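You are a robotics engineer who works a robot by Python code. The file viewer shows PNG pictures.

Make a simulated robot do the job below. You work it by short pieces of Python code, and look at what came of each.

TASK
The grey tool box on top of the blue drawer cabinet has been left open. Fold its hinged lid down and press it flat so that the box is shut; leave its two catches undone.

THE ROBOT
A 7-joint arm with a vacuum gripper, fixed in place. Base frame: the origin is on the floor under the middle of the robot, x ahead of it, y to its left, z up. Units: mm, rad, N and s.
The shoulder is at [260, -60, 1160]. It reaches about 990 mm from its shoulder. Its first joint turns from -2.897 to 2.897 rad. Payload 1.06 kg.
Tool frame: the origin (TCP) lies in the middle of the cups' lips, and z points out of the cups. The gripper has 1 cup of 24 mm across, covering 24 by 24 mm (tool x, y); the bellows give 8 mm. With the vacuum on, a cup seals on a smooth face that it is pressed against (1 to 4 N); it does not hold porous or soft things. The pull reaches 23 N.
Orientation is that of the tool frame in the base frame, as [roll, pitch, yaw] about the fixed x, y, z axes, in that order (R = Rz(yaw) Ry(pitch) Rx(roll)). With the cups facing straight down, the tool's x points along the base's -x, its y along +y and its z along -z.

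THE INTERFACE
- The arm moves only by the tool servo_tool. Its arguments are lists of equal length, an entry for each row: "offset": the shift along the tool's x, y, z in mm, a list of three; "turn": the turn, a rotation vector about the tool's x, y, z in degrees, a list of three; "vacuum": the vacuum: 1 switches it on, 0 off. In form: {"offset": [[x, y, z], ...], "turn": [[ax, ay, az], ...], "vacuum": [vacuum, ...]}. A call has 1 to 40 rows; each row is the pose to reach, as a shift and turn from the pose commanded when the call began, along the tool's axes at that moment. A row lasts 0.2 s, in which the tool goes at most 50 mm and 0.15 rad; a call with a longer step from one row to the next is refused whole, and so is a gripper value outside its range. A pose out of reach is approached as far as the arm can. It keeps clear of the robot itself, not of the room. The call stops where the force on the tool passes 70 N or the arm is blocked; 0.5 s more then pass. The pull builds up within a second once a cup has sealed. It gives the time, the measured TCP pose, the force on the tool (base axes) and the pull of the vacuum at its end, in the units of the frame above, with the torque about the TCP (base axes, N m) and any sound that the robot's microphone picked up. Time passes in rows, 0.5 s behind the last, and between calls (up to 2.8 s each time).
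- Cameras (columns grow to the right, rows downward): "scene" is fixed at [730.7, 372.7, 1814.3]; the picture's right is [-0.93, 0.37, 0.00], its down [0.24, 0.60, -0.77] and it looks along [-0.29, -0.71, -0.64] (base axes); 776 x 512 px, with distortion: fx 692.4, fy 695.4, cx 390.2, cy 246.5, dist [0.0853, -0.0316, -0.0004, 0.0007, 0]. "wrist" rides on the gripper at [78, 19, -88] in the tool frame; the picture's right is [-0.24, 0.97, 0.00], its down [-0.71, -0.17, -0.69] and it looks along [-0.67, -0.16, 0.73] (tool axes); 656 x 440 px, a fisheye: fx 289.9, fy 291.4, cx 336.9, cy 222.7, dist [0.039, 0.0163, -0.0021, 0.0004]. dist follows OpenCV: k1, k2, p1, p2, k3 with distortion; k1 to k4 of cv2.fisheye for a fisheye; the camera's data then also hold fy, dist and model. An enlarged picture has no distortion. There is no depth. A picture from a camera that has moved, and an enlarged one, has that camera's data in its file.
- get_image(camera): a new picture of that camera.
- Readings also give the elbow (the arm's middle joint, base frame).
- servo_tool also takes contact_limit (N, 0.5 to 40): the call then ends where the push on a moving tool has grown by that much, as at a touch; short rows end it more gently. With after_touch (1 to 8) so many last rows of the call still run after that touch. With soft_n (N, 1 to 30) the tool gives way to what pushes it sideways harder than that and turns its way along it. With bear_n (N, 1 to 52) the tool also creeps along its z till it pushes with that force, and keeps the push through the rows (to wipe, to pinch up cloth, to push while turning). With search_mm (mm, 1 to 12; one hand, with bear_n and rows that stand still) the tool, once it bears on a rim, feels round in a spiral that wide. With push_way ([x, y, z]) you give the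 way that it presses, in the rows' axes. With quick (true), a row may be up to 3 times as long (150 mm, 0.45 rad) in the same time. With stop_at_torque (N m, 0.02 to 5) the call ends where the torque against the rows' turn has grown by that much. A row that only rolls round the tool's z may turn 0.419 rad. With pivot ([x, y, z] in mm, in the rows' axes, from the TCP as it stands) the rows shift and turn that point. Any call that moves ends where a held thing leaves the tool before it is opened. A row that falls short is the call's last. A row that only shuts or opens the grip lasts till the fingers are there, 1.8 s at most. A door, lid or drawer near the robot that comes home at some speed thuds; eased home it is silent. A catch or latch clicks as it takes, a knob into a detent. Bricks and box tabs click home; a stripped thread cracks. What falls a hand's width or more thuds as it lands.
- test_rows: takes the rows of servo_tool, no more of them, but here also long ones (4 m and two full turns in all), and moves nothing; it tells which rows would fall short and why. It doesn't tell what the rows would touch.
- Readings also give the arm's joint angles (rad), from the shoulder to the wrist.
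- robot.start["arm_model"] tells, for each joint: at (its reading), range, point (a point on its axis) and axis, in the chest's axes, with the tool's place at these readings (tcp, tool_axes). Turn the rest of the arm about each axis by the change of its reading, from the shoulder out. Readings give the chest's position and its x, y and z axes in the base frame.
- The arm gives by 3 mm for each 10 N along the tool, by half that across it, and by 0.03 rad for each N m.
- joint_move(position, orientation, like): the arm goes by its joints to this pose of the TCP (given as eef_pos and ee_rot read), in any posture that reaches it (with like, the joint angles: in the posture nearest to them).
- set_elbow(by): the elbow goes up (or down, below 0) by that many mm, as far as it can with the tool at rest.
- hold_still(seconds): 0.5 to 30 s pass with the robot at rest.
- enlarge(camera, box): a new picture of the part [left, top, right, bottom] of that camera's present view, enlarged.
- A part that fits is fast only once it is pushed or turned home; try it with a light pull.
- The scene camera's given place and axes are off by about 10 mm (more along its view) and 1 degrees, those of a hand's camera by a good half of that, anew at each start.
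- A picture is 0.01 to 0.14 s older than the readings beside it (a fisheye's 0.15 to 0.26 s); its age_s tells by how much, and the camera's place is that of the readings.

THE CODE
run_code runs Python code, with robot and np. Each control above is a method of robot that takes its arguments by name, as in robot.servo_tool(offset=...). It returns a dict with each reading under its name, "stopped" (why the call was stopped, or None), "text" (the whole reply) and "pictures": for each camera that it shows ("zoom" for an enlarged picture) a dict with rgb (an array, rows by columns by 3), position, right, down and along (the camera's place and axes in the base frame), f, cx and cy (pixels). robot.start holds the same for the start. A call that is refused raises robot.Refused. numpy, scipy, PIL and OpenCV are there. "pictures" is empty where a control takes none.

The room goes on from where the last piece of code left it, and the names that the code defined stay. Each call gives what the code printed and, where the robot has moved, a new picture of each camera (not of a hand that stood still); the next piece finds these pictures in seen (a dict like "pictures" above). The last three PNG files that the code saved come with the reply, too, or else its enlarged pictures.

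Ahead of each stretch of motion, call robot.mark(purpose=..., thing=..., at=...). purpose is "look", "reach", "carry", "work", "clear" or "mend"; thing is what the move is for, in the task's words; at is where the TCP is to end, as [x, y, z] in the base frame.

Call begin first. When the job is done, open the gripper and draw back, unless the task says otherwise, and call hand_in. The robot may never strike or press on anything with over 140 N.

Request:
begin()

```text
The code runs in /workdir/runs/start0.
clock: 0.0
eef_pos: [444.9, -254.4, 1487.8]
ee_rot: [-3.141, -0.003, 3.141]
contact_force: [0.0, 1.0, -0.1]
ft_torque: [0.01, 0.02, 0.02]
pull: 0.0
joint angles: [0.543, -0.312, -0.009, 1.655, -0.003, 1.799, -0.553]
elbow: [181.0, -14.8, 1562.8]
chest position: [261.4, 0.7, 1158.5]
chest axes: [[1.0, 0.0, -0.0008], [0.0, 1.0, 0.0003], [0.0008, -0.0003, 1.0]]
at 0 s; pictures: scene, wrist
```

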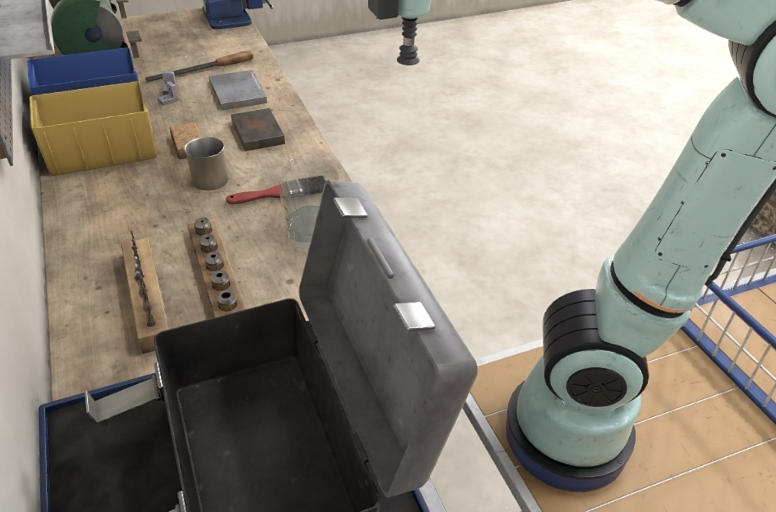

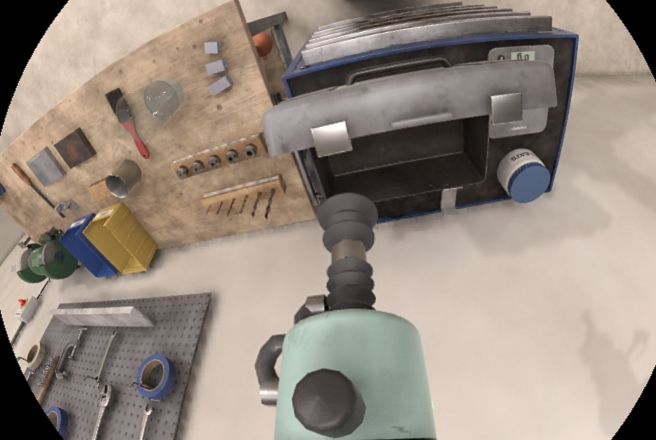

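```python
s=robot.start
for k,v in s.items():
    if k!='pictures': print(k, v)
for c,p in s['pictures'].items():
    print(c,{k:v for k,v in p.items() if k!='rgb'})
from PIL import Image
for c,p in s['pictures'].items():
    im=Image.fromarray(p['rgb']); im.resize((im.width*2,im.height*2),Image.LANCZOS).save(c+'0.png')
```

```text
stopped None
text clock: 0.0
eef_pos: [444.9, -254.4, 1487.8]
ee_rot: [-3.141, -0.003, 3.141]
contact_force: [0.0, 1.0, -0.1]
ft_torque: [0.01, 0.02, 0.02]
pull: 0.0
joint angles: [0.543, -0.312, -0.009, 1.655, -0.003, 1.799, -0.553]
elbow: [181.0, -14.8, 1562.8]
chest position: [261.4, 0.7, 1158.5]
chest axes: [[1.0, 0.0, -0.0008], [0.0, 1.0, 0.0003], [0.0008, -0.0003, 1.0]]
clock 0.0
eef_pos [444.9, -254.4, 1487.8]
ee_rot [-3.141, -0.003, 3.141]
contact_force [0.0, 1.0, -0.1]
ft_torque [0.01, 0.02, 0.02]
pull 0.0
joint angles [0.543, -0.312, -0.009, 1.655, -0.003, 1.799, -0.553]
elbow [181.0, -14.8, 1562.8]
chest position [261.4, 0.7, 1158.5]
chest axes [[1.0, 0.0, -0.0008], [0.0, 1.0, 0.0003], [0.0008, -0.0003, 1.0]]
arm_model {'at': [0.54315, -0.31311, -0.0096, 1.65492, -0.00297, 1.80013, -0.55292], 'range': [[-2.86234, 2.86234], [-1.46608, 2.05949], [-2.56563, 2.56563], [0.03491, 2.56563], [-2.86234, 2.86234], [-2.00713, 2.00713], [-3.00197, 3.00197]], 'point': [[-0.8, -59.6, -149.5], [-0.9, -59.6, 0.5], [-33.7, -39.8, 118.5], [-78.2, -13.4, 406.0], [11.3, -68.8, 471.2], [182.1, -254.2, 528.0], [182.1, -254.2, 458.0]], 'axis': [[0.0008, -0.0003, -1.0], [0.5168, 0.8561, 0.0001], [-0.2644, 0.1595, 0.9511], [0.5246, 0.8513, 0.0031], [0.8286, -0.5114, 0.2278], [0.5252, 0.851, 0.0002], [0.0006, -0.0001, -1.0]], 'slides': [False, False, False, False, False, False, False], 'tcp': [182.2, -254.2, 330.0], 'tool_axes': [[-1.0, 0.0, -0.0006], [0.0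, 1.0, -0.0001], [0.0006, -0.0001, -1.0]]}
scene {'position': array([ 730.7,  372.7, 1814.3]), 'right': array([-0.9273,  0.3742,  0.    ]), 'down': array([ 0.2403,  0.5955, -0.7665]), 'along': array([-0.2869, -0.7108, -0.6422]), 'f': 692.4, 'cx': 390.2, 'cy': 246.5, 'fy': 695.4, 'dist': array([ 0.0853, -0.0316, -0.0004,  0.0007,  0.    ]), 'model': 'radial', 'age_s': 0.016}
wrist {'position': array([ 367.2, -235.6, 1577.1]), 'right': array([2.357e-01, 9.719e-01, 7.000e-04]), 'down': array([ 0.7089, -0.1723,  0.6839]), 'along': array([ 0.6648, -0.1608, -0.7296]), 'f': 289.9, 'cx': 336.9, 'cy': 222.7, 'fy': 291.4, 'dist': array([ 0.039 ,  0.0163, -0.0021,  0.0004]), 'model': 'fisheye', 'age_s': 0.18}
at 0 s; pictures: scene0.png, wrist0.png
```

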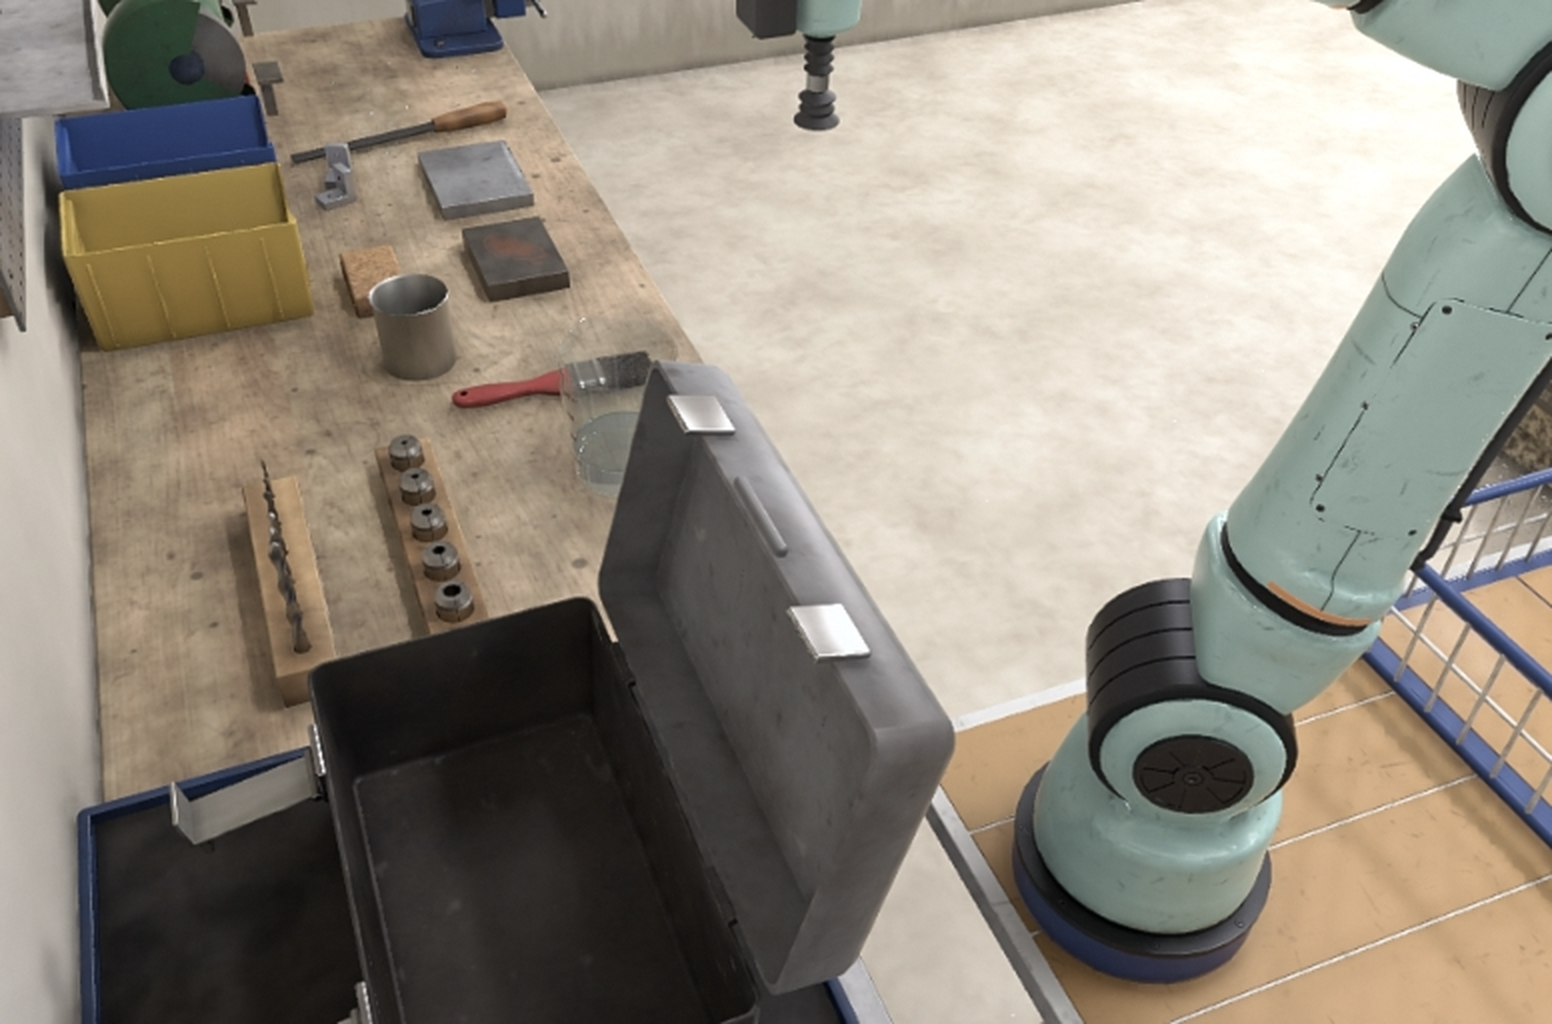

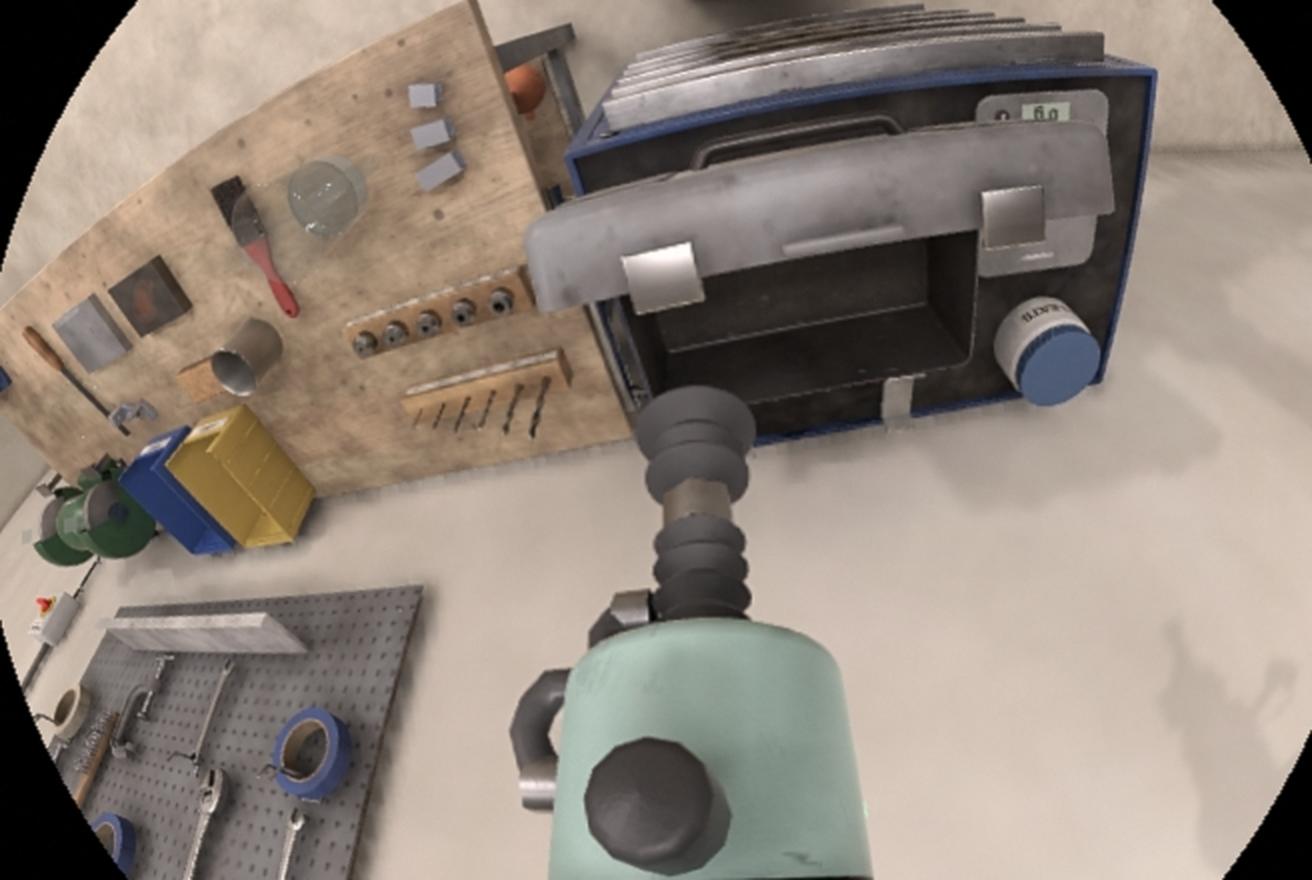

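```python
Z={}
def enl(name,cam,box):
    r=robot.enlarge(camera=cam,box=box); p=r['pictures']['zoom']; Z[name]=p
    Image.fromarray(p['rgb']).save(name+'.png'); print(name,p['rgb'].shape,{k:v for k,v in p.items() if k!='rgb'})
enl('s1','scene',[280,160,500,380])
enl('s2','scene',[270,320,490,512])
enl('w1','wrist',[250,20,590,250])
```

```text
s1 (513, 776, 3) {'position': array([ 730.7,  372.7, 1814.3]), 'right': array([-0.9273,  0.3742,  0.    ]), 'down': array([ 0.2403,  0.5955, -0.7665]), 'along': array([-0.2869, -0.7108, -0.6422]), 'f': 1625.7, 'cx': 388.5, 'cy': 201.8, 'age_s': 0.016}
s2 (513, 776, 3) {'position': array([ 730.7,  372.7, 1814.3]), 'right': array([-0.9273,  0.3742,  0.    ]), 'down': array([ 0.2403,  0.5955, -0.7665]), 'along': array([-0.2869, -0.7108, -0.6422]), 'f': 1884.9, 'cx': 415.6, 'cy': -198.7, 'age_s': 0.016}
w1 (656, 656, 3) {'position': array([ 367.2, -235.6, 1577.1]), 'right': array([2.357e-01, 9.719e-01, 7.000e-04]), 'down': array([ 0.7089, -0.1723,  0.6839]), 'along': array([ 0.6648, -0.1608, -0.7296]), 'f': 379.1, 'cx': 136.4, 'cy': 511.9, 'age_s': 0.18}
at 0 s; pictures: s1.png, s2.png, w1.png
```

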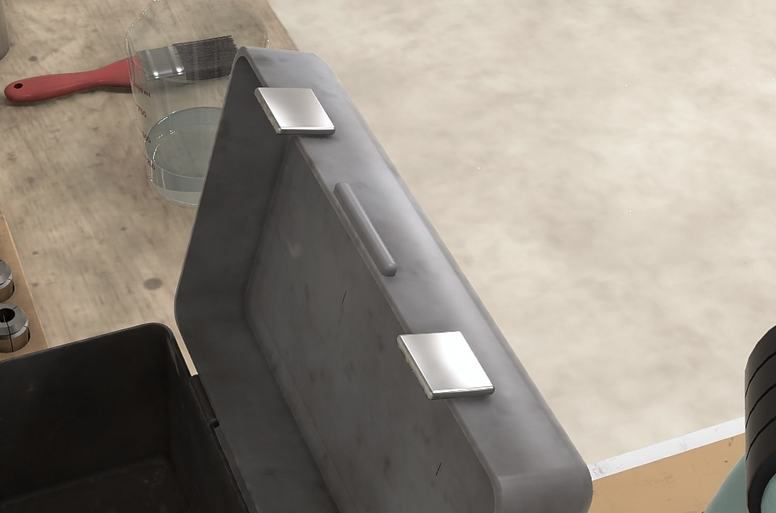

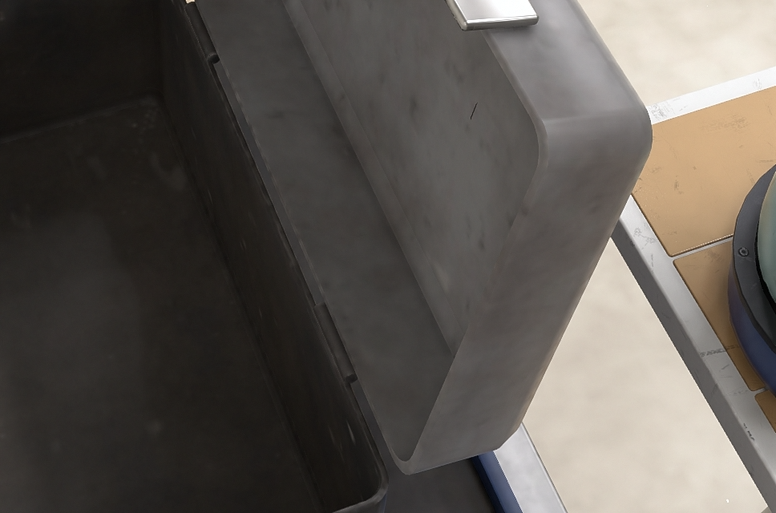

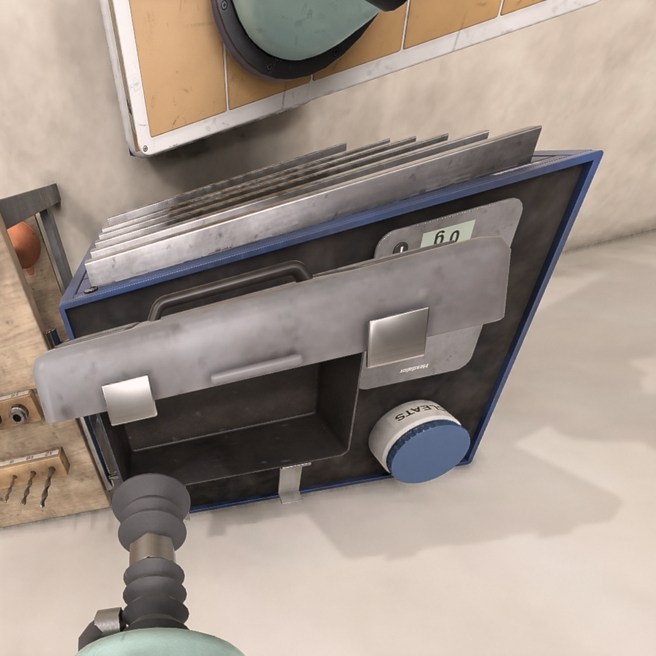

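```python
enl('w2','wrist',[255,70,400,190])
enl('w3','wrist',[430,45,570,225])
enl('w4','wrist',[330,40,470,140])
```

```text
w2 (656, 656, 3) {'position': array([ 367.2, -235.6, 1577.1]), 'right': array([2.357e-01, 9.719e-01, 7.000e-04]), 'down': array([ 0.7089, -0.1723,  0.6839]), 'along': array([ 0.6648, -0.1608, -0.7296]), 'f': 1180.3, 'cx': 372.1, 'cy': 739.4, 'age_s': 0.18}
w3 (656, 656, 3) {'position': array([ 367.2, -235.6, 1577.1]), 'right': array([2.357e-01, 9.719e-01, 7.000e-04]), 'down': array([ 0.7089, -0.1723,  0.6839]), 'along': array([ 0.6648, -0.1608, -0.7296]), 'f': 748.0, 'cx': -223.5, 'cy': 648.5, 'age_s': 0.18}
w4 (656, 656, 3) {'position': array([ 367.2, -235.6, 1577.1]), 'right': array([2.357e-01, 9.719e-01, 7.000e-04]), 'down': array([ 0.7089, -0.1723,  0.6839]), 'along': array([ 0.6648, -0.1608, -0.7296]), 'f': 1122.6, 'cx': 29.9, 'cy': 918.4, 'age_s': 0.18}
at 0 s; pictures: w2.png, w3.png, w4.png
```

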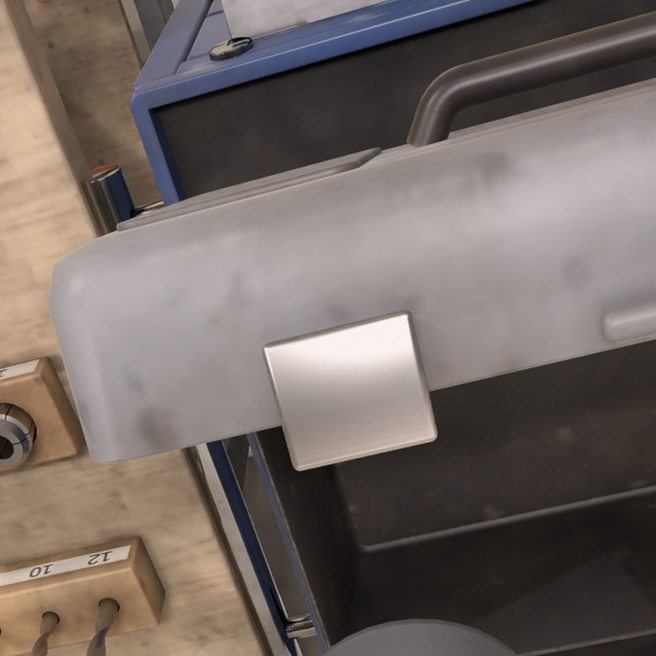

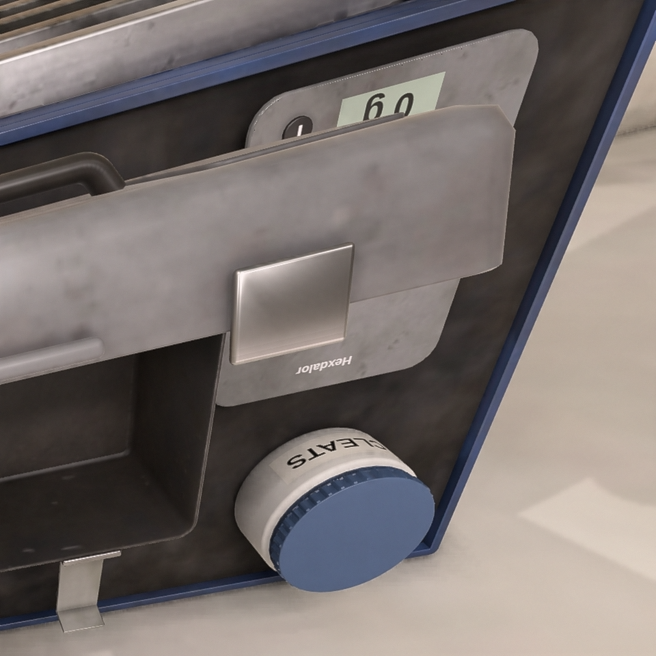

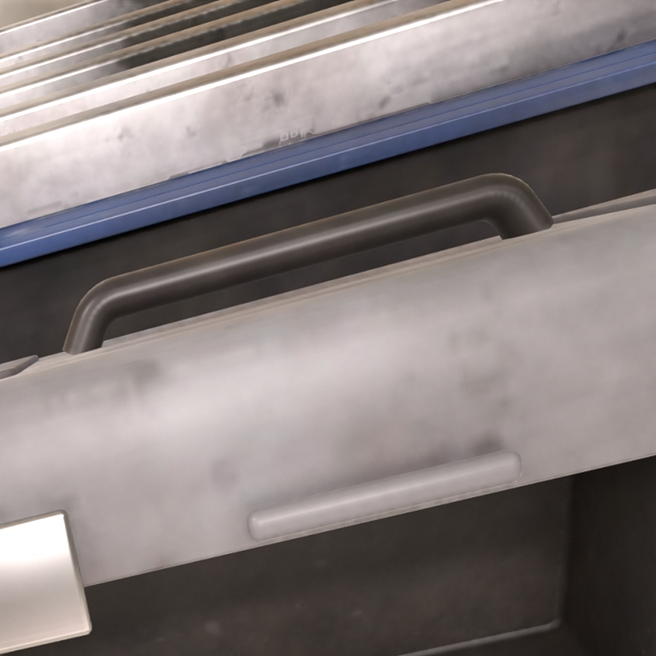

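```python
enl('s3','scene',[60,300,330,512])
enl('s4','scene',[290,170,400,250])
enl('s5','scene',[370,280,490,400])
```

```text
s3 (513, 776, 3) {'position': array([ 730.7,  372.7, 1814.3]), 'right': array([-0.9273,  0.3742,  0.    ]), 'down': array([ 0.2403,  0.5955, -0.7665]), 'along': array([-0.2869, -0.7108, -0.6422]), 'f': 1700.2, 'cx': 859.8, 'cy': -128.8, 'age_s': 0.016}
s4 (513, 776, 3) {'position': array([ 730.7,  372.7, 1814.3]), 'right': array([-0.9273,  0.3742,  0.    ]), 'down': array([ 0.2403,  0.5955, -0.7665]), 'along': array([-0.2869, -0.7108, -0.6422]), 'f': 4462.2, 'cx': 678.7, 'cy': 490.3, 'age_s': 0.016}
s5 (513, 776, 3) {'position': array([ 730.7,  372.7, 1814.3]), 'right': array([-0.9273,  0.3742,  0.    ]), 'down': array([ 0.2403,  0.5955, -0.7665]), 'along': array([-0.2869, -0.7108, -0.6422]), 'f': 2985.0, 'cx': 216.8, 'cy': -143.4, 'age_s': 0.016}
at 0 s; pictures: s3.png, s4.png, s5.png
```

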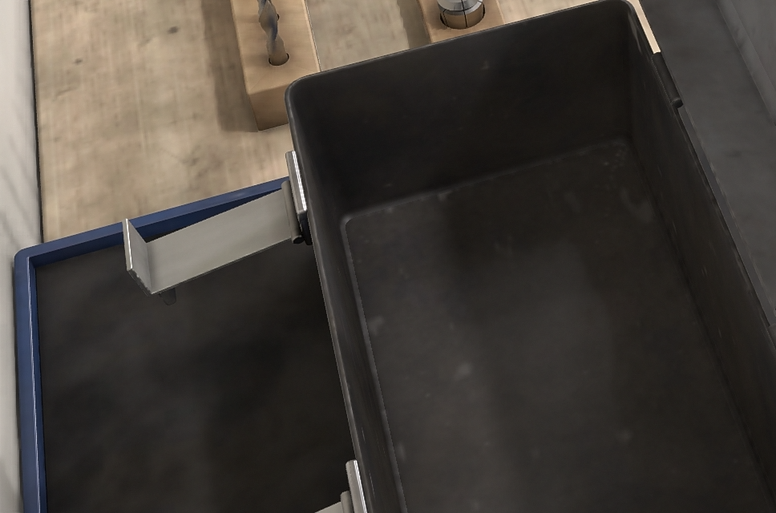

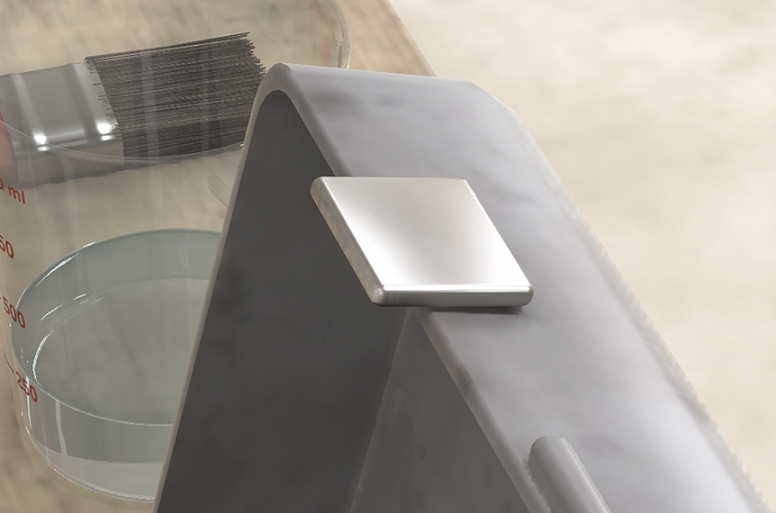

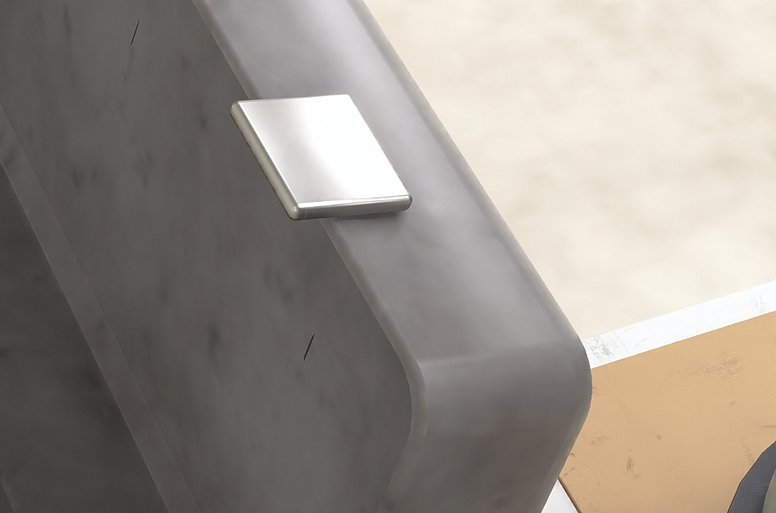

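```python
import cv2
P0=robot.start['pictures']; Z['scene']=P0['scene']; Z['wrist']=P0['wrist']
def ncoord(p,uv):
    if 'model' in p and p.get('dist') is not None:
        K=np.array([[p['f'],0,p['cx']],[0,p['fy'],p['cy']],[0,0,1.]])
        a=np.array(uv,float).reshape(1,1,2)
        if p['model']=='fisheye': return cv2.fisheye.undistortPoints(a,K,np.array(p['dist'])).ravel()
        return cv2.undistortPoints(a,K,np.array(p['dist'])).ravel()
    return np.array([(uv[0]-p['cx'])/p['f'],(uv[1]-p['cy'])/p['f']])
def ray(p,uv):
    if isinstance(p,str): p=Z[p]
    x,y=ncoord(p,uv); d=p['right']*x+p['down']*y+p['along']; return np.array(p['position']),d/np.linalg.norm(d)
def tri(*obs):
    A=np.zeros((3,3));b=np.zeros(3);rs=[ray(*o) for o in obs]
    for o,d in rs:
        M=np.eye(3)-np.outer(d,d);A+=M;b+=M@o
    X=np.linalg.solve(A,b); return X,[np.linalg.norm(np.cross(X-o,d)) for o,d in rs]
def proj(p,X):
    if isinstance(p,str): p=Z[p]
    X=np.atleast_2d(X)-p['position']; c=np.stack([X@p['right'],X@p['down'],X@p['along']],1)
    if 'model' in p:
        K=np.array([[p['f'],0,p['cx']],[0,p['fy'],p['cy']],[0,0,1.]])
        if p['model']=='fisheye': return cv2.fisheye.projectPoints(c.reshape(-1,1,3),np.zeros(3),np.zeros(3),K,np.array(p['dist']))[0].reshape(-1,2)
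        return cv2.projectPoints(c,np.zeros(3),np.zeros(3),K,np.array(p['dist']))[0].reshape(-1,2)
    return np.stack([c[:,0]/c[:,2]*p['f']+p['cx'],c[:,1]/c[:,2]*p['f']+p['cy']],1)
def atz(p,uv,z):
    o,d=ray(p,uv); return o+d*(z-o[2])/d[2]
np.set_printoptions(precision=1,suppress=True)
C={'A+-':(('s4',(318,179)),('w2',(298,468))),'A--':(('s4',(467,180)),('w2',(266,347))),'A-+':(('s4',(530,287)),('w2',(407,313))),'A++':(('s4',(380,288)),('w2',(435,438))),
'B+-':(('s5',(236,102)),('w3',(234,363))),'B--':(('s5',(349,96)),('w3',(237,271))),'B-+':(('s5',(410,196)),('w3',(353,245))),'B++':(('s5',(296,205)),('w3',(344,339))),
'rib-':(('s1',(341,186)),('w4',(253,526))),'rib+':(('s1',(390,270)),('w4',(518,465))),
'brush':(('scene',(231,198.5)),('wrist',(146,156))),
'floor+-':(('s3',(345,219)),('w2',(365,548))),
'catchB':(('s3',(352,462)),('w3',(65,562))),
'col5':(('scene',(227,296)),('wrist',(250.5,151))),
'col1':(('scene',(202.5,221)),('wrist',(182,173))),
}
for k,v in C.items():
    X,e=tri(*v); print(k,X,np.array(e))
print(proj('scene',robot.start['eef_pos']),proj('wrist',robot.start['eef_pos']))
```

```text
A+- [ 527.1 -298.2 1301.4] [9. 9.]
A-- [ 496.2 -298.  1293.5] [9.2 9.2]
A-+ [ 496.3 -261.3 1293.6] [9.4 9.4]
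A++ [ 526.9 -260.8 1301.9] [9.1 9.1]
B+- [ 525.3 -100.6 1301.5] [8.9 8.9]
B-- [ 494.8 -101.  1292.8] [8.9 8.9]
B-+ [ 495.   -64.1 1293.7] [9.1 9.1]
B++ [ 525.   -63.6 1302.1] [9.1 9.1]
rib- [ 510.6 -213.5 1295.5] [9.2 9.2]
rib+ [ 510.4 -147.3 1295.8] [9.4 9.4]
brush [ 587.6 -864.7  928. ] [14.5 14.5]
floor+- [ 766.1 -341.7  986.2] [13.4 13.4]
catchB [ 779.5 -102.2 1098.1] [12.3 12.3]
col5 [ 657.5 -531.5  965.2] [15.8 15.8]
col1 [ 659.7 -749.9  968.9] [17. 17.]
[[418.9  64.5]] [[336.9 216. ]]
at 0 s; pictures: none, as the robot has not moved
```

```python
enl('s6','scene',[350,0,470,80])
enl('w5','wrist',[295,180,405,290])
enl('s7','scene',[480,280,700,500])
```

```text
s6 (513, 776, 3) {'position': array([ 730.7,  372.7, 1814.3]), 'right': array([-0.9,  0.4,  0. ]), 'down': array([ 0.2,  0.6, -0.8]), 'along': array([-0.3, -0.7, -0.6]), 'f': 4502.5, 'cx': 260.4, 'cy': 1581.8, 'age_s': 0.016}
w5 (656, 656, 3) {'position': array([ 367.2, -235.6, 1577.1]), 'right': array([0.2, 1. , 0. ]), 'down': array([ 0.7, -0.2,  0.7]), 'along': array([ 0.7, -0.2, -0.7]), 'f': 1680.0, 'cx': 248.3, 'cy': 253.6, 'age_s': 0.18}
s7 (513, 776, 3) {'position': array([ 730.7,  372.7, 1814.3]), 'right': array([-0.9,  0.4,  0. ]), 'down': array([ 0.2,  0.6, -0.8]), 'along': array([-0.3, -0.7, -0.6]), 'f': 1639.2, 'cx': -77.9, 'cy': -77.9, 'age_s': 0.016}
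at 0 s; pictures: s6.png, w5.png, s7.png
```

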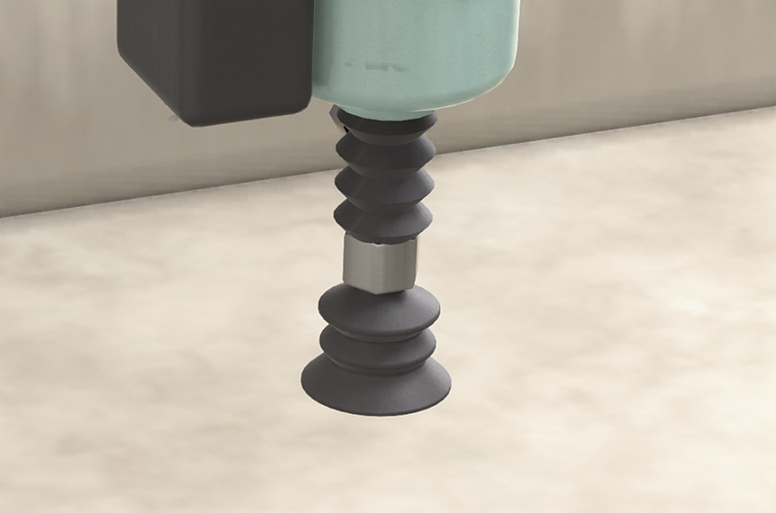

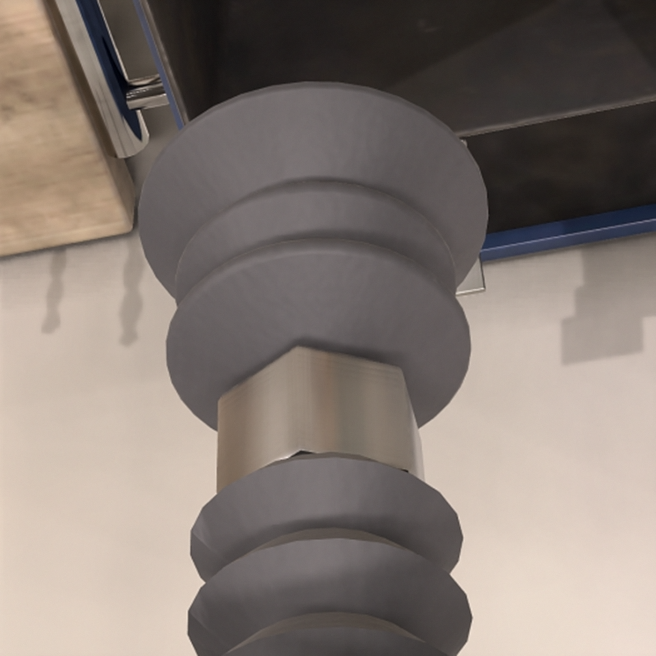

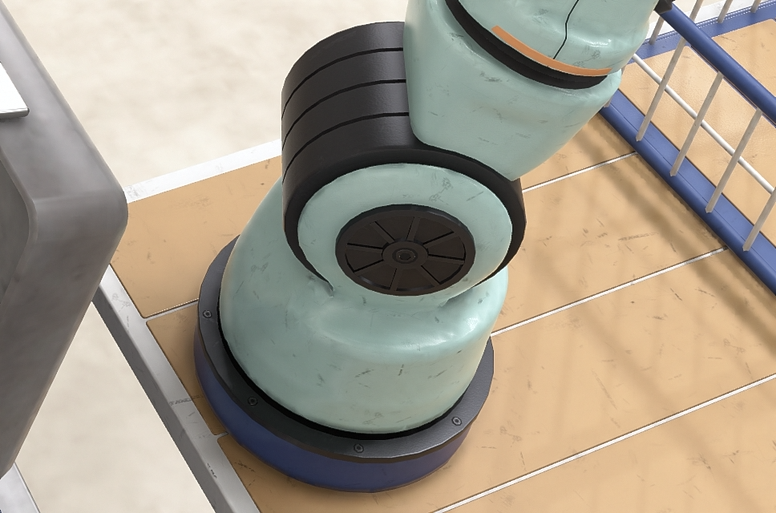

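```python
from scipy.optimize import least_squares
from scipy.spatial.transform import Rotation as R
def iswrist(n): return n[0]=='w'
def corr(n,x):
    p=dict(Z[n]); v=x[6:12] if iswrist(n) else x[:6]
    Rm=R.from_rotvec(np.radians(v[3:6])).as_matrix()
    p['position']=p['position']+v[:3]
    for k in('right','down','along'): p[k]=Rm@p[k]
    return p
def ang(n,uv,X,x,sig=1.0):
    p=corr(n,x); o,d=ray(p,uv); e=(X-o)/np.linalg.norm(X-o)
    return (e-d)/(0.001*sig)
names=list(C); X0=np.array([tri(*C[k])[0] for k in names])
tcp0=np.array(robot.start['eef_pos']); sh=np.array([260.,-60,1160])
def res(x):
    r=[x[:3]/7,x[3:6]/0.7,x[6:9]/4,x[9:12]/0.4]
    r+=[ang('s6',(376.5,380),tcp0,x,1.5),ang('w5',(313.5,212),tcp0,x,4)]
    r+=[ang('s7',(405,256),sh+x[12]*np.array([0.5168,0.8561,0]),x,1.5),[(x[12]-60)/15]]
    X=x[13:].reshape(-1,3)
    for k,Xk in zip(names,X):
        sg=1 if k[0] in 'AB' else 3
        for n,uv in C[k]: r.append(ang(n,uv,Xk,x,sg))
    D=dict(zip(names,X))
    for a,b in[('A+-','B++'),('A--','B-+'),('A++','B+-'),('A-+','B--'),('col1','col5')]: r.append([(D[a][2]-D[b][2])/0.7])
    return np.concatenate(r)
sol=least_squares(res,np.r_[np.zeros(12),60,X0.ravel()]); xc=sol.x
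np.set_printoptions(precision=2,suppress=True)
print(xc[:13],sol.cost)
cov=np.linalg.inv(sol.jac.T@sol.jac); sd=np.sqrt(np.diag(cov))
for k,X,s_ in zip(names,xc[13:].reshape(-1,3),sd[13:].reshape(-1,3)): print(k,X,s_)
ZC={n:corr(n,xc) for n in Z}
for z in (1085,1095,1105,1115):
    print(z)
    for lab,n,uv in [('hingeA0','s3',(657,53)),('hingeA1','s3',(678,103)),('hingeB0','s2',(321,305)),('hingeB1','s2',(352,378)),('front rim','s3',(289,110)),('front rim2','s3',(352,440)),('side rim','s3',(310,76)),('side rim2','s3',(590,3)),('w front','w3',(30,568)),('w front2','w3',(170,540)),('w side','w3',(200,500)),('w side2','w3',(223,340)),('+y side','s2',(360,508))]:
        print('  ',lab,atz(ZC[n],uv,z))
```

```text
[-1.97  5.71  3.22  0.95  1.23  0.12 -1.48 -4.13  1.22 -0.05  0.21 -0.05
 61.33] 5.74937683751331
A+- [ 519.19 -297.87 1296.31] [1.52 1.56 2.31]
A-- [ 488.17 -297.87 1288.01] [1.42 1.56 2.42]
A-+ [ 488.31 -260.87 1287.34] [1.38 1.28 2.39]
A++ [ 519.28 -260.33 1296.05] [1.49 1.29 2.28]
B+- [ 517.99  -97.96 1295.93] [1.63 1.54 2.27]
B-- [ 487.06  -98.15 1287.18] [1.51 1.53 2.37]
B-+ [ 487.26  -60.4  1288.09] [1.6  1.77 2.39]
B++ [ 517.74  -60.16 1296.48] [1.72 1.79 2.3 ]
rib- [ 502.76 -212.52 1289.53] [1.93 1.43 3.38]
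rib+ [ 502.57 -145.23 1289.8 ] [1.91 1.65 3.16]
brush [ 576.11 -864.17  916.25] [ 5.64 18.05 14.89]
floor+- [ 757.64 -340.1   972.26] [5.2  4.75 8.17]
catchB [ 772.61  -98.58 1086.49] [4.54 3.03 5.84]
col5 [ 646.32 -530.44  952.41] [4.7  7.57 9.49]
col1 [ 649.57 -751.94  952.43] [ 5.35 11.55  9.5 ]
1085
   hingeA0 [ 563.85 -301.85 1085.  ]
   hingeA1 [ 563.91 -260.1  1085.  ]
   hingeB0 [ 562.71  -99.95 1085.  ]
   hingeB1 [ 562.67  -59.51 1085.  ]
   front rim [ 770.45 -331.78 1085.  ]
   front rim2 [ 770.84 -111.04 1085.  ]
   side rim [ 755.73 -353.96 1085.  ]
   side rim2 [ 589.83 -355.86 1085.  ]
   w front [ 773.37 -125.88 1085.  ]
   w front2 [ 771.24  -17.63 1085.  ]
   w side [ 737.96    0.43 1085.  ]
   w side2 [ 613.9    -1.63 1085.  ]
   +y side [ 580.95   -0.77 1085.  ]
1095
   hingeA0 [ 566.1  -292.57 1095.  ]
   hingeA1 [ 566.16 -251.38 1095.  ]
   hingeB0 [ 564.98  -93.42 1095.  ]
   hingeB1 [ 564.94  -53.53 1095.  ]
   front rim [ 769.88 -322.08 1095.  ]
   front rim2 [ 770.27 -104.36 1095.  ]
   side rim [ 755.36 -343.97 1095.  ]
   side rim2 [ 591.72 -345.83 1095.  ]
   w front [ 765.1  -128.19 1095.  ]
   w front2 [ 763.02  -22.13 1095.  ]
   w side [ 730.42   -4.44 1095.  ]
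   w side2 [ 608.87   -6.46 1095.  ]
   +y side [ 582.96    4.41 1095.  ]
1105
   hingeA0 [ 568.36 -283.28 1105.  ]
   hingeA1 [ 568.41 -242.67 1105.  ]
   hingeB0 [ 567.24  -86.89 1105.  ]
   hingeB1 [ 567.2   -47.55 1105.  ]
   front rim [ 769.31 -312.39 1105.  ]
   front rim2 [ 769.69  -97.68 1105.  ]
   side rim [ 754.99 -333.97 1105.  ]
   side rim2 [ 593.62 -335.81 1105.  ]
   w front [ 756.84 -130.5  1105.  ]
   w front2 [ 754.8   -26.64 1105.  ]
   w side [ 722.87   -9.31 1105.  ]
   w side2 [ 603.84  -11.28 1105.  ]
   +y side [ 584.98    9.59 1105.  ]
1115
   hingeA0 [ 570.61 -273.99 1115.  ]
   hingeA1 [ 570.66 -233.95 1115.  ]
   hingeB0 [ 569.51  -80.36 1115.  ]
   hingeB1 [ 569.47  -41.57 1115.  ]
   front rim [ 768.74 -302.69 1115.  ]
   front rim2 [ 769.12  -90.99 1115.  ]
   side rim [ 754.62 -323.97 1115.  ]
   side rim2 [ 595.51 -325.78 1115.  ]
   w front [ 748.58 -132.8  1115.  ]
   w front2 [ 746.58  -31.14 1115.  ]
   w side [ 715.33  -14.18 1115.  ]
   w side2 [ 598.81  -16.11 1115.  ]
   +y side [ 587.     14.76 1115.  ]
at 0 s; pictures: none, as the robot has not moved
```

```python
H=np.array([563.3,-179,1086.]); yaw=np.radians(0.35)
ex=np.array([np.cos(yaw),np.sin(yaw),0]); ey=np.array([-np.sin(yaw),np.cos(yaw),0]); ez=np.array([0,0,1.])
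def lidax(th):
    t=np.radians(th); return np.cos(t)*ex+np.sin(t)*ez, -np.sin(t)*ex+np.cos(t)*ez
def lidpt(th,u,v,n):
    a,b=lidax(th); return H+a*u+ey*v+b*n
def tolid(X,th):
    a,b=lidax(th); d=X-H; return np.array([d@a,d@ey,d@b])
TH0=105.5
def onplane(p,uv,pt,nrm):
    o,d=ray(p,uv); return o+d*((pt-o)@nrm)/(d@nrm)
a,b=lidax(TH0)
for lab,n,uv in [('rim w','w2',(520,371)),('top w','w2',(520,125)),('rim s','s5',(350,280)),('top s','s5',(480,185)),('top s','s4',(620,280)),('rim s','s4',(460,400))]:
    print(lab,tolid(onplane(ZC[n],uv,lidpt(TH0,209,0,0),a),TH0))
for lab,n,uv in [('side','s2',(408,474)),('side','s2',(497,450)),('side','s2',(521,425)),('side','s2',(648,160)),('side','s2',(535,190)),('side','s2',(420,450))]:
    print(lab,tolid(onplane(ZC[n],uv,lidpt(TH0,0,177,0),ey),TH0))
print('wrist cam in lid',tolid(ZC['wrist']['position'],TH0))
for lab,n,uv in [('handle top','w4',(300,222)),('handle end-','w4',(64,350)),('handle end+','w4',(552,222))]:
    print(lab,tolid(onplane(ZC[n],uv,lidpt(TH0,107,0,0),a),TH0))
for lab,n,uv in [('panel','w2',(118,226)),('panel','w2',(380,149)),('panel','w3',(405,116))]:
    print(lab,tolid(onplane(ZC[n],uv,lidpt(TH0,180,0,0),a),TH0))
def Rm(rpy): return R.from_euler('xyz',rpy).as_matrix()
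def toolR(th,roll=0):
    a,b=lidax(th); M=np.stack([-a,ey,-b],1); return M@R.from_euler('z',roll,degrees=True).as_matrix()
def rows(p0,R0,poses,vac):
    off=[(R0.T@(p-p0)).tolist() for p,_ in poses]; tr=[np.degrees(R.from_matrix(R0.T@M).as_rotvec()).tolist() for _,M in poses]
    return dict(offset=off,turn=tr,vacuum=[vac]*len(poses) if np.isscalar(vac) else list(vac))
p0=tcp0.copy(); R0=Rm(robot.start['ee_rot'])
for u,v in[(150,-120),(180,-120),(107,-120),(170,0)]:
    poses=[(lidpt(TH0,u+80,v,130),toolR(60)),(lidpt(TH0,u,v,85),toolR(TH0)),(lidpt(TH0,u,v,50),toolR(TH0))]+[(lidpt(t,u,v,50),toolR(t)) for t in (90,75,60,45,30,15,0)]
    print(u,v,robot.test_rows(**rows(p0,R0,poses,0))['text'])
```

```text
rim w [209.   -56.22  -2.34]
top w [209.   -46.16  53.67]
rim s [209.   138.99  -5.81]
top s [209.   111.28  44.78]
top s [209.   -92.09  44.37]
rim s [209.   -52.4   -5.63]
side [ 10.58 177.     0.17]
side [ 15.14 177.    41.44]
side [ 30.67 177.    47.84]
side [192.84 177.    46.11]
side [183.87 177.    -0.22]
side [ 26.85 177.     0.78]
wrist cam in lid [527.32 -59.52  59.18]
handle top [107.     3.16  73.33]
handle end- [107.   -77.18  55.52]
handle end+ [107.    78.54  54.83]
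panel [ 180.   -156.18   54.56]
panel [180.   -81.66  56.21]
panel [180.   152.52  53.53]
150 -120 every row is in reach
180 -120 every row is in reach
107 -120 every row is in reach
170 0 would fall short: row 2, 3, 4, 5, 6, 7, 8, 9, 10 (row 2: the arm would meet the robot's body; short by 88.0 mm and 0.768 rad; another posture of the arm reaches the last pose)
at 0 s; pictures: scene, wrist
```

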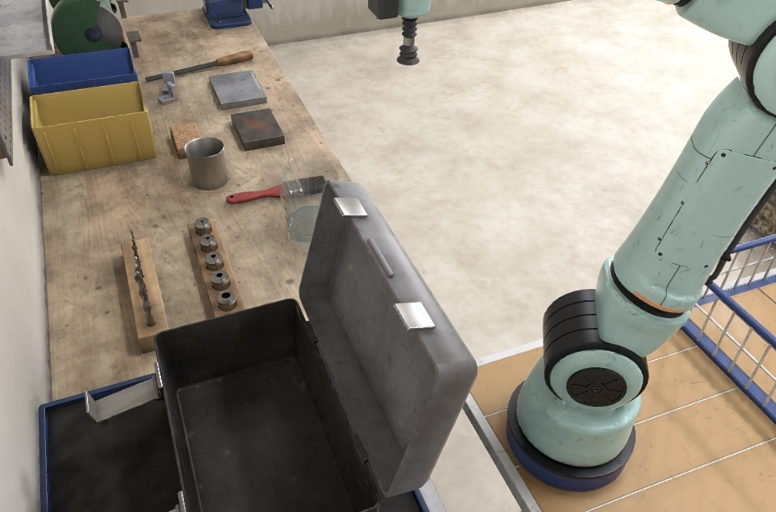

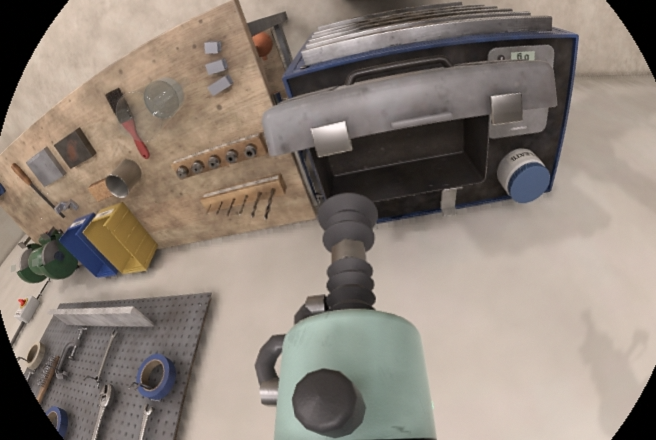

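```python
from scipy.spatial.transform import Slerp
for uv in [(690,335),(775,415),(705,290),(775,240),(480,362),(540,345)]:
    print(uv,atz(ZC['scene'],uv,960),atz(ZC['scene'],uv,1000))
def bez(P,t):
    P=[np.array(p,float) for p in P]
    while len(P)>1: P=[a*(1-t)+b*t for a,b in zip(P,P[1:])]
    return P[0]
toolpts=np.array([[12,0,0],[-12,0,0],[-75,0,-45],[35,0,-45],[100,0,-70],[-75,0,-120],[60,0,-200],[-60,0,-200]],float)
def clear(p,M,th=TH0):
    d=[]
    for q in toolpts:
        u,v,n=tolid(p+M@q,th); d.append(np.hypot(max(u-215,-u,0),max(n-55,-15-n,0)))
    return min(d)
pre=lidpt(TH0,160,-120,80)
ctl=[p0,[420,-285,1380],[385,-305,1235],pre]
sl=Slerp([0,1],R.from_matrix([R0,toolR(TH0)]))
path=[(bez(ctl,t),sl(t).as_matrix()) for t in np.linspace(0,1,17)[1:]]
for p,M in path: 
    w=p-198*M[:,2]; print(p,round(clear(p,M)),w,round(np.linalg.norm(w-sh)))
print(robot.test_rows(**rows(p0,R0,path,0))['text'])
```

```text
(690, 335) [ -52.19 -167.35  960.  ] [ -15.76 -141.89 1000.  ]
(775, 415) [-60.66   3.6  960.  ] [ -23.83   21.09 1000.  ]
(705, 290) [-150.66 -245.41  960.  ] [-109.64 -216.31 1000.  ]
(775, 240) [-372.92 -311.45  960.  ] [-321.53 -279.27 1000.  ]
(480, 362) [ 303.17 -235.94  960.  ] [ 323.03 -207.28 1000.  ]
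(540, 345) [ 193.78 -233.71  960.  ] [ 218.73 -205.16 1000.  ]
[ 440.14 -260.01 1467.19] 183 [ 417.96 -259.96 1663.95] 565
[ 435.29 -265.35 1445.96] 166 [ 390.63 -265.38 1638.85] 537
[ 430.52 -270.4  1424.33] 146 [ 363.96 -270.51 1610.81] 508
[ 425.96 -275.13 1402.57] 125 [ 338.4  -275.34 1580.16] 479
[ 421.78 -279.53 1380.91] 105 [ 314.38 -279.83 1547.24] 449
[ 418.13 -283.58 1359.59] 86 [ 292.3  -283.97 1512.47] 419
[ 415.15 -287.25 1338.85] 70 [ 272.58 -287.73 1476.25] 390
[ 413.01 -290.52 1318.95] 57 [ 255.58 -291.09 1439.03] 362
[ 411.85 -293.36 1300.12] 48 [ 241.66 -294.03 1401.3 ] 337
[ 411.84 -295.77 1282.61] 40 [ 231.14 -296.53 1363.54] 313
[ 413.11 -297.71 1266.66] 37 [ 224.3  -298.56 1326.27] 293
[ 415.83 -299.17 1252.51] 38 [ 221.41 -300.09 1290.01] 276
[ 420.14 -300.13 1240.4 ] 38 [ 222.7  -301.12 1255.3 ] 262
[ 426.2  -300.55 1230.59] 36 [ 228.36 -301.61 1222.67] 252
[ 434.17 -300.43 1223.31] 32 [ 238.55 -301.54 1192.69] 245
[ 444.19 -299.73 1218.8 ] 25 [ 253.39 -300.9  1165.89] 241
every row is in reach
at 0 s; pictures: scene, wrist
```

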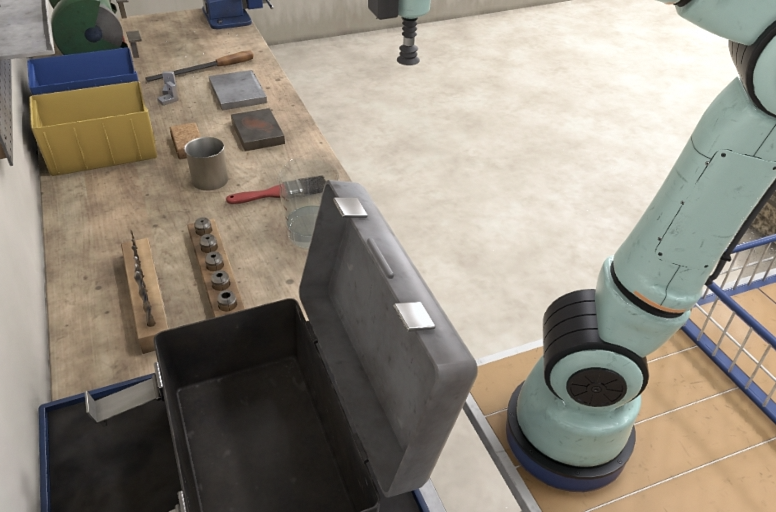

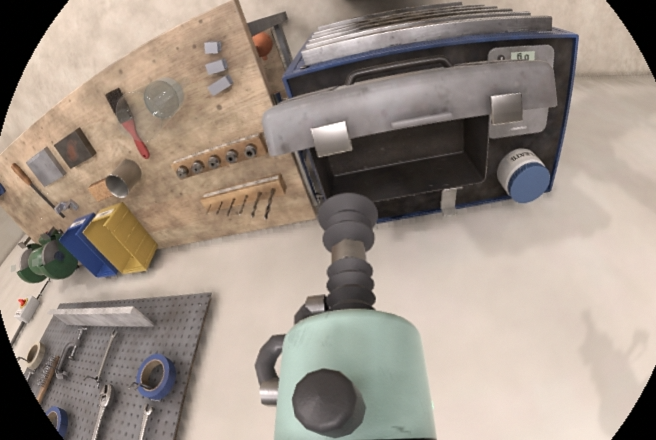

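```python
cmd=[p0.copy(),R0.copy()]
def go(poses,vac,**kw):
    r=robot.servo_tool(**rows(cmd[0],cmd[1],poses,vac),**kw)
    if r['stopped'] is None: cmd[0],cmd[1]=poses[-1][0].copy(),poses[-1][1].copy()
    else: cmd[0],cmd[1]=np.array(r['eef_pos']),Rm(r['ee_rot'])
    print(r['text']); return r
robot.mark(purpose='reach',thing="the tool box's lid",at=path[11][0].tolist())
r=go(path[:12],0)
```

```text
clock: 3.6
eef_pos: [416.1, -300.9, 1254.0]
ee_rot: [3.133, 1.383, -3.141]
contact_force: [-0.8, -0.7, -0.3]
ft_torque: [0.01, 0.01, -0.01]
pull: 0.0
joint angles: [-0.044, -1.009, -1.021, 2.524, 0.686, 0.482, -1.599]
elbow: [-77.8, -107.7, 1397.5]
joints allow a turn about the tool's z of: [5.236, -1.571]
chest position: [261.0, 0.4, 1158.5]
chest axes: [[1.0, 0.0, -0.0005], [0.0, 1.0, 0.0006], [0.0005, -0.0006, 1.0]]
at 4 s; pictures: scene, wrist
```

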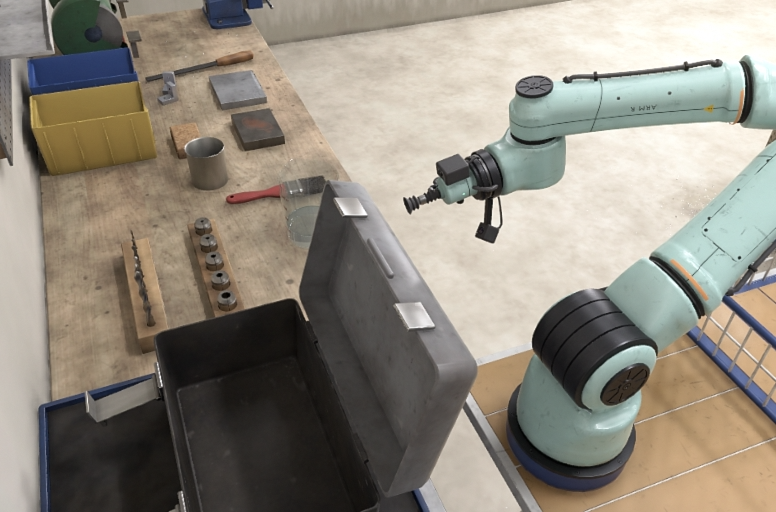

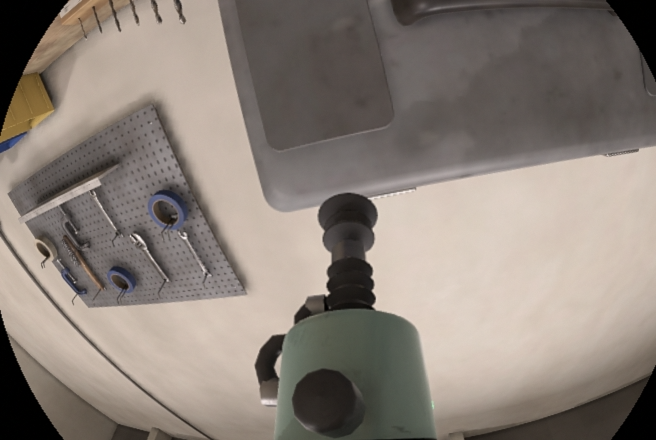

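```python
Z['scene1']=seen['scene']; Z['wrist1']=seen['wrist']; r1=r
def wcorr(p,rr):
    # carry the wrist correction along with the tool
    T=Rm(rr['ee_rot'])@R0.T; p=dict(p)
    Q=R.from_rotvec(np.radians(T@xc[9:12])).as_matrix()
    p['position']=p['position']+T@xc[6:9]
    for k in('right','down','along'): p[k]=Q@p[k]
    return p
W1=wcorr(seen['wrist'],r)
def rect(p,th,n,name,sc=3):
    us=np.arange(0,240,1/sc); vs=np.arange(-200,60,1/sc)
    U,V=np.meshgrid(us,vs,indexing='ij'); a,b=lidax(th)
    X=H+U.reshape(-1,1)*a+V.reshape(-1,1)*ey+n*b
    uv=proj(p,X).astype(np.float32).reshape(*U.shape,2)
    im=cv2.remap(p['rgb'],uv[...,0],uv[...,1],cv2.INTER_CUBIC)
    im=np.clip(im*1.3,0,255).astype(np.uint8)
    for u in range(0,240,20):
        cv2.putText(im,str(u),(0,u*sc+4),0,0.4,(255,0,0),1)
        for v in range(-200,60,20): cv2.circle(im,((v+200)*sc,u*sc),1,(255,255,0),-1)
    for v in range(-200,60,20): cv2.putText(im,str(v),((v+200)*sc-12,12),0,0.4,(255,0,0),1)
    Image.fromarray(im).save(name)
rect(W1,TH0,52,'rect.png')
enl('s8','scene',[380,140,520,250])
enl('s9','scene',[620,200,776,440])
print(proj(corr('s8',xc),r['eef_pos']))
```

```text
s8 (513, 776, 3) {'position': array([ 730.7,  372.7, 1814.3]), 'right': array([-0.93,  0.37,  0.  ]), 'down': array([ 0.24,  0.6 , -0.77]), 'along': array([-0.29, -0.71, -0.64]), 'f': 3248.9, 'cx': 108.3, 'cy': 496.4, 'age_s': 0.02}
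s9 (513, 776, 3) {'position': array([ 730.7,  372.7, 1814.3]), 'right': array([-0.93,  0.37,  0.  ]), 'down': array([ 0.24,  0.6 , -0.77]), 'along': array([-0.29, -0.71, -0.64]), 'f': 1507.0, 'cx': -86.9, 'cy': 99.5, 'age_s': 0.02}
[[186.82 308.57]]
at 4 s; pictures: rect.png, s8.png, s9.png
```

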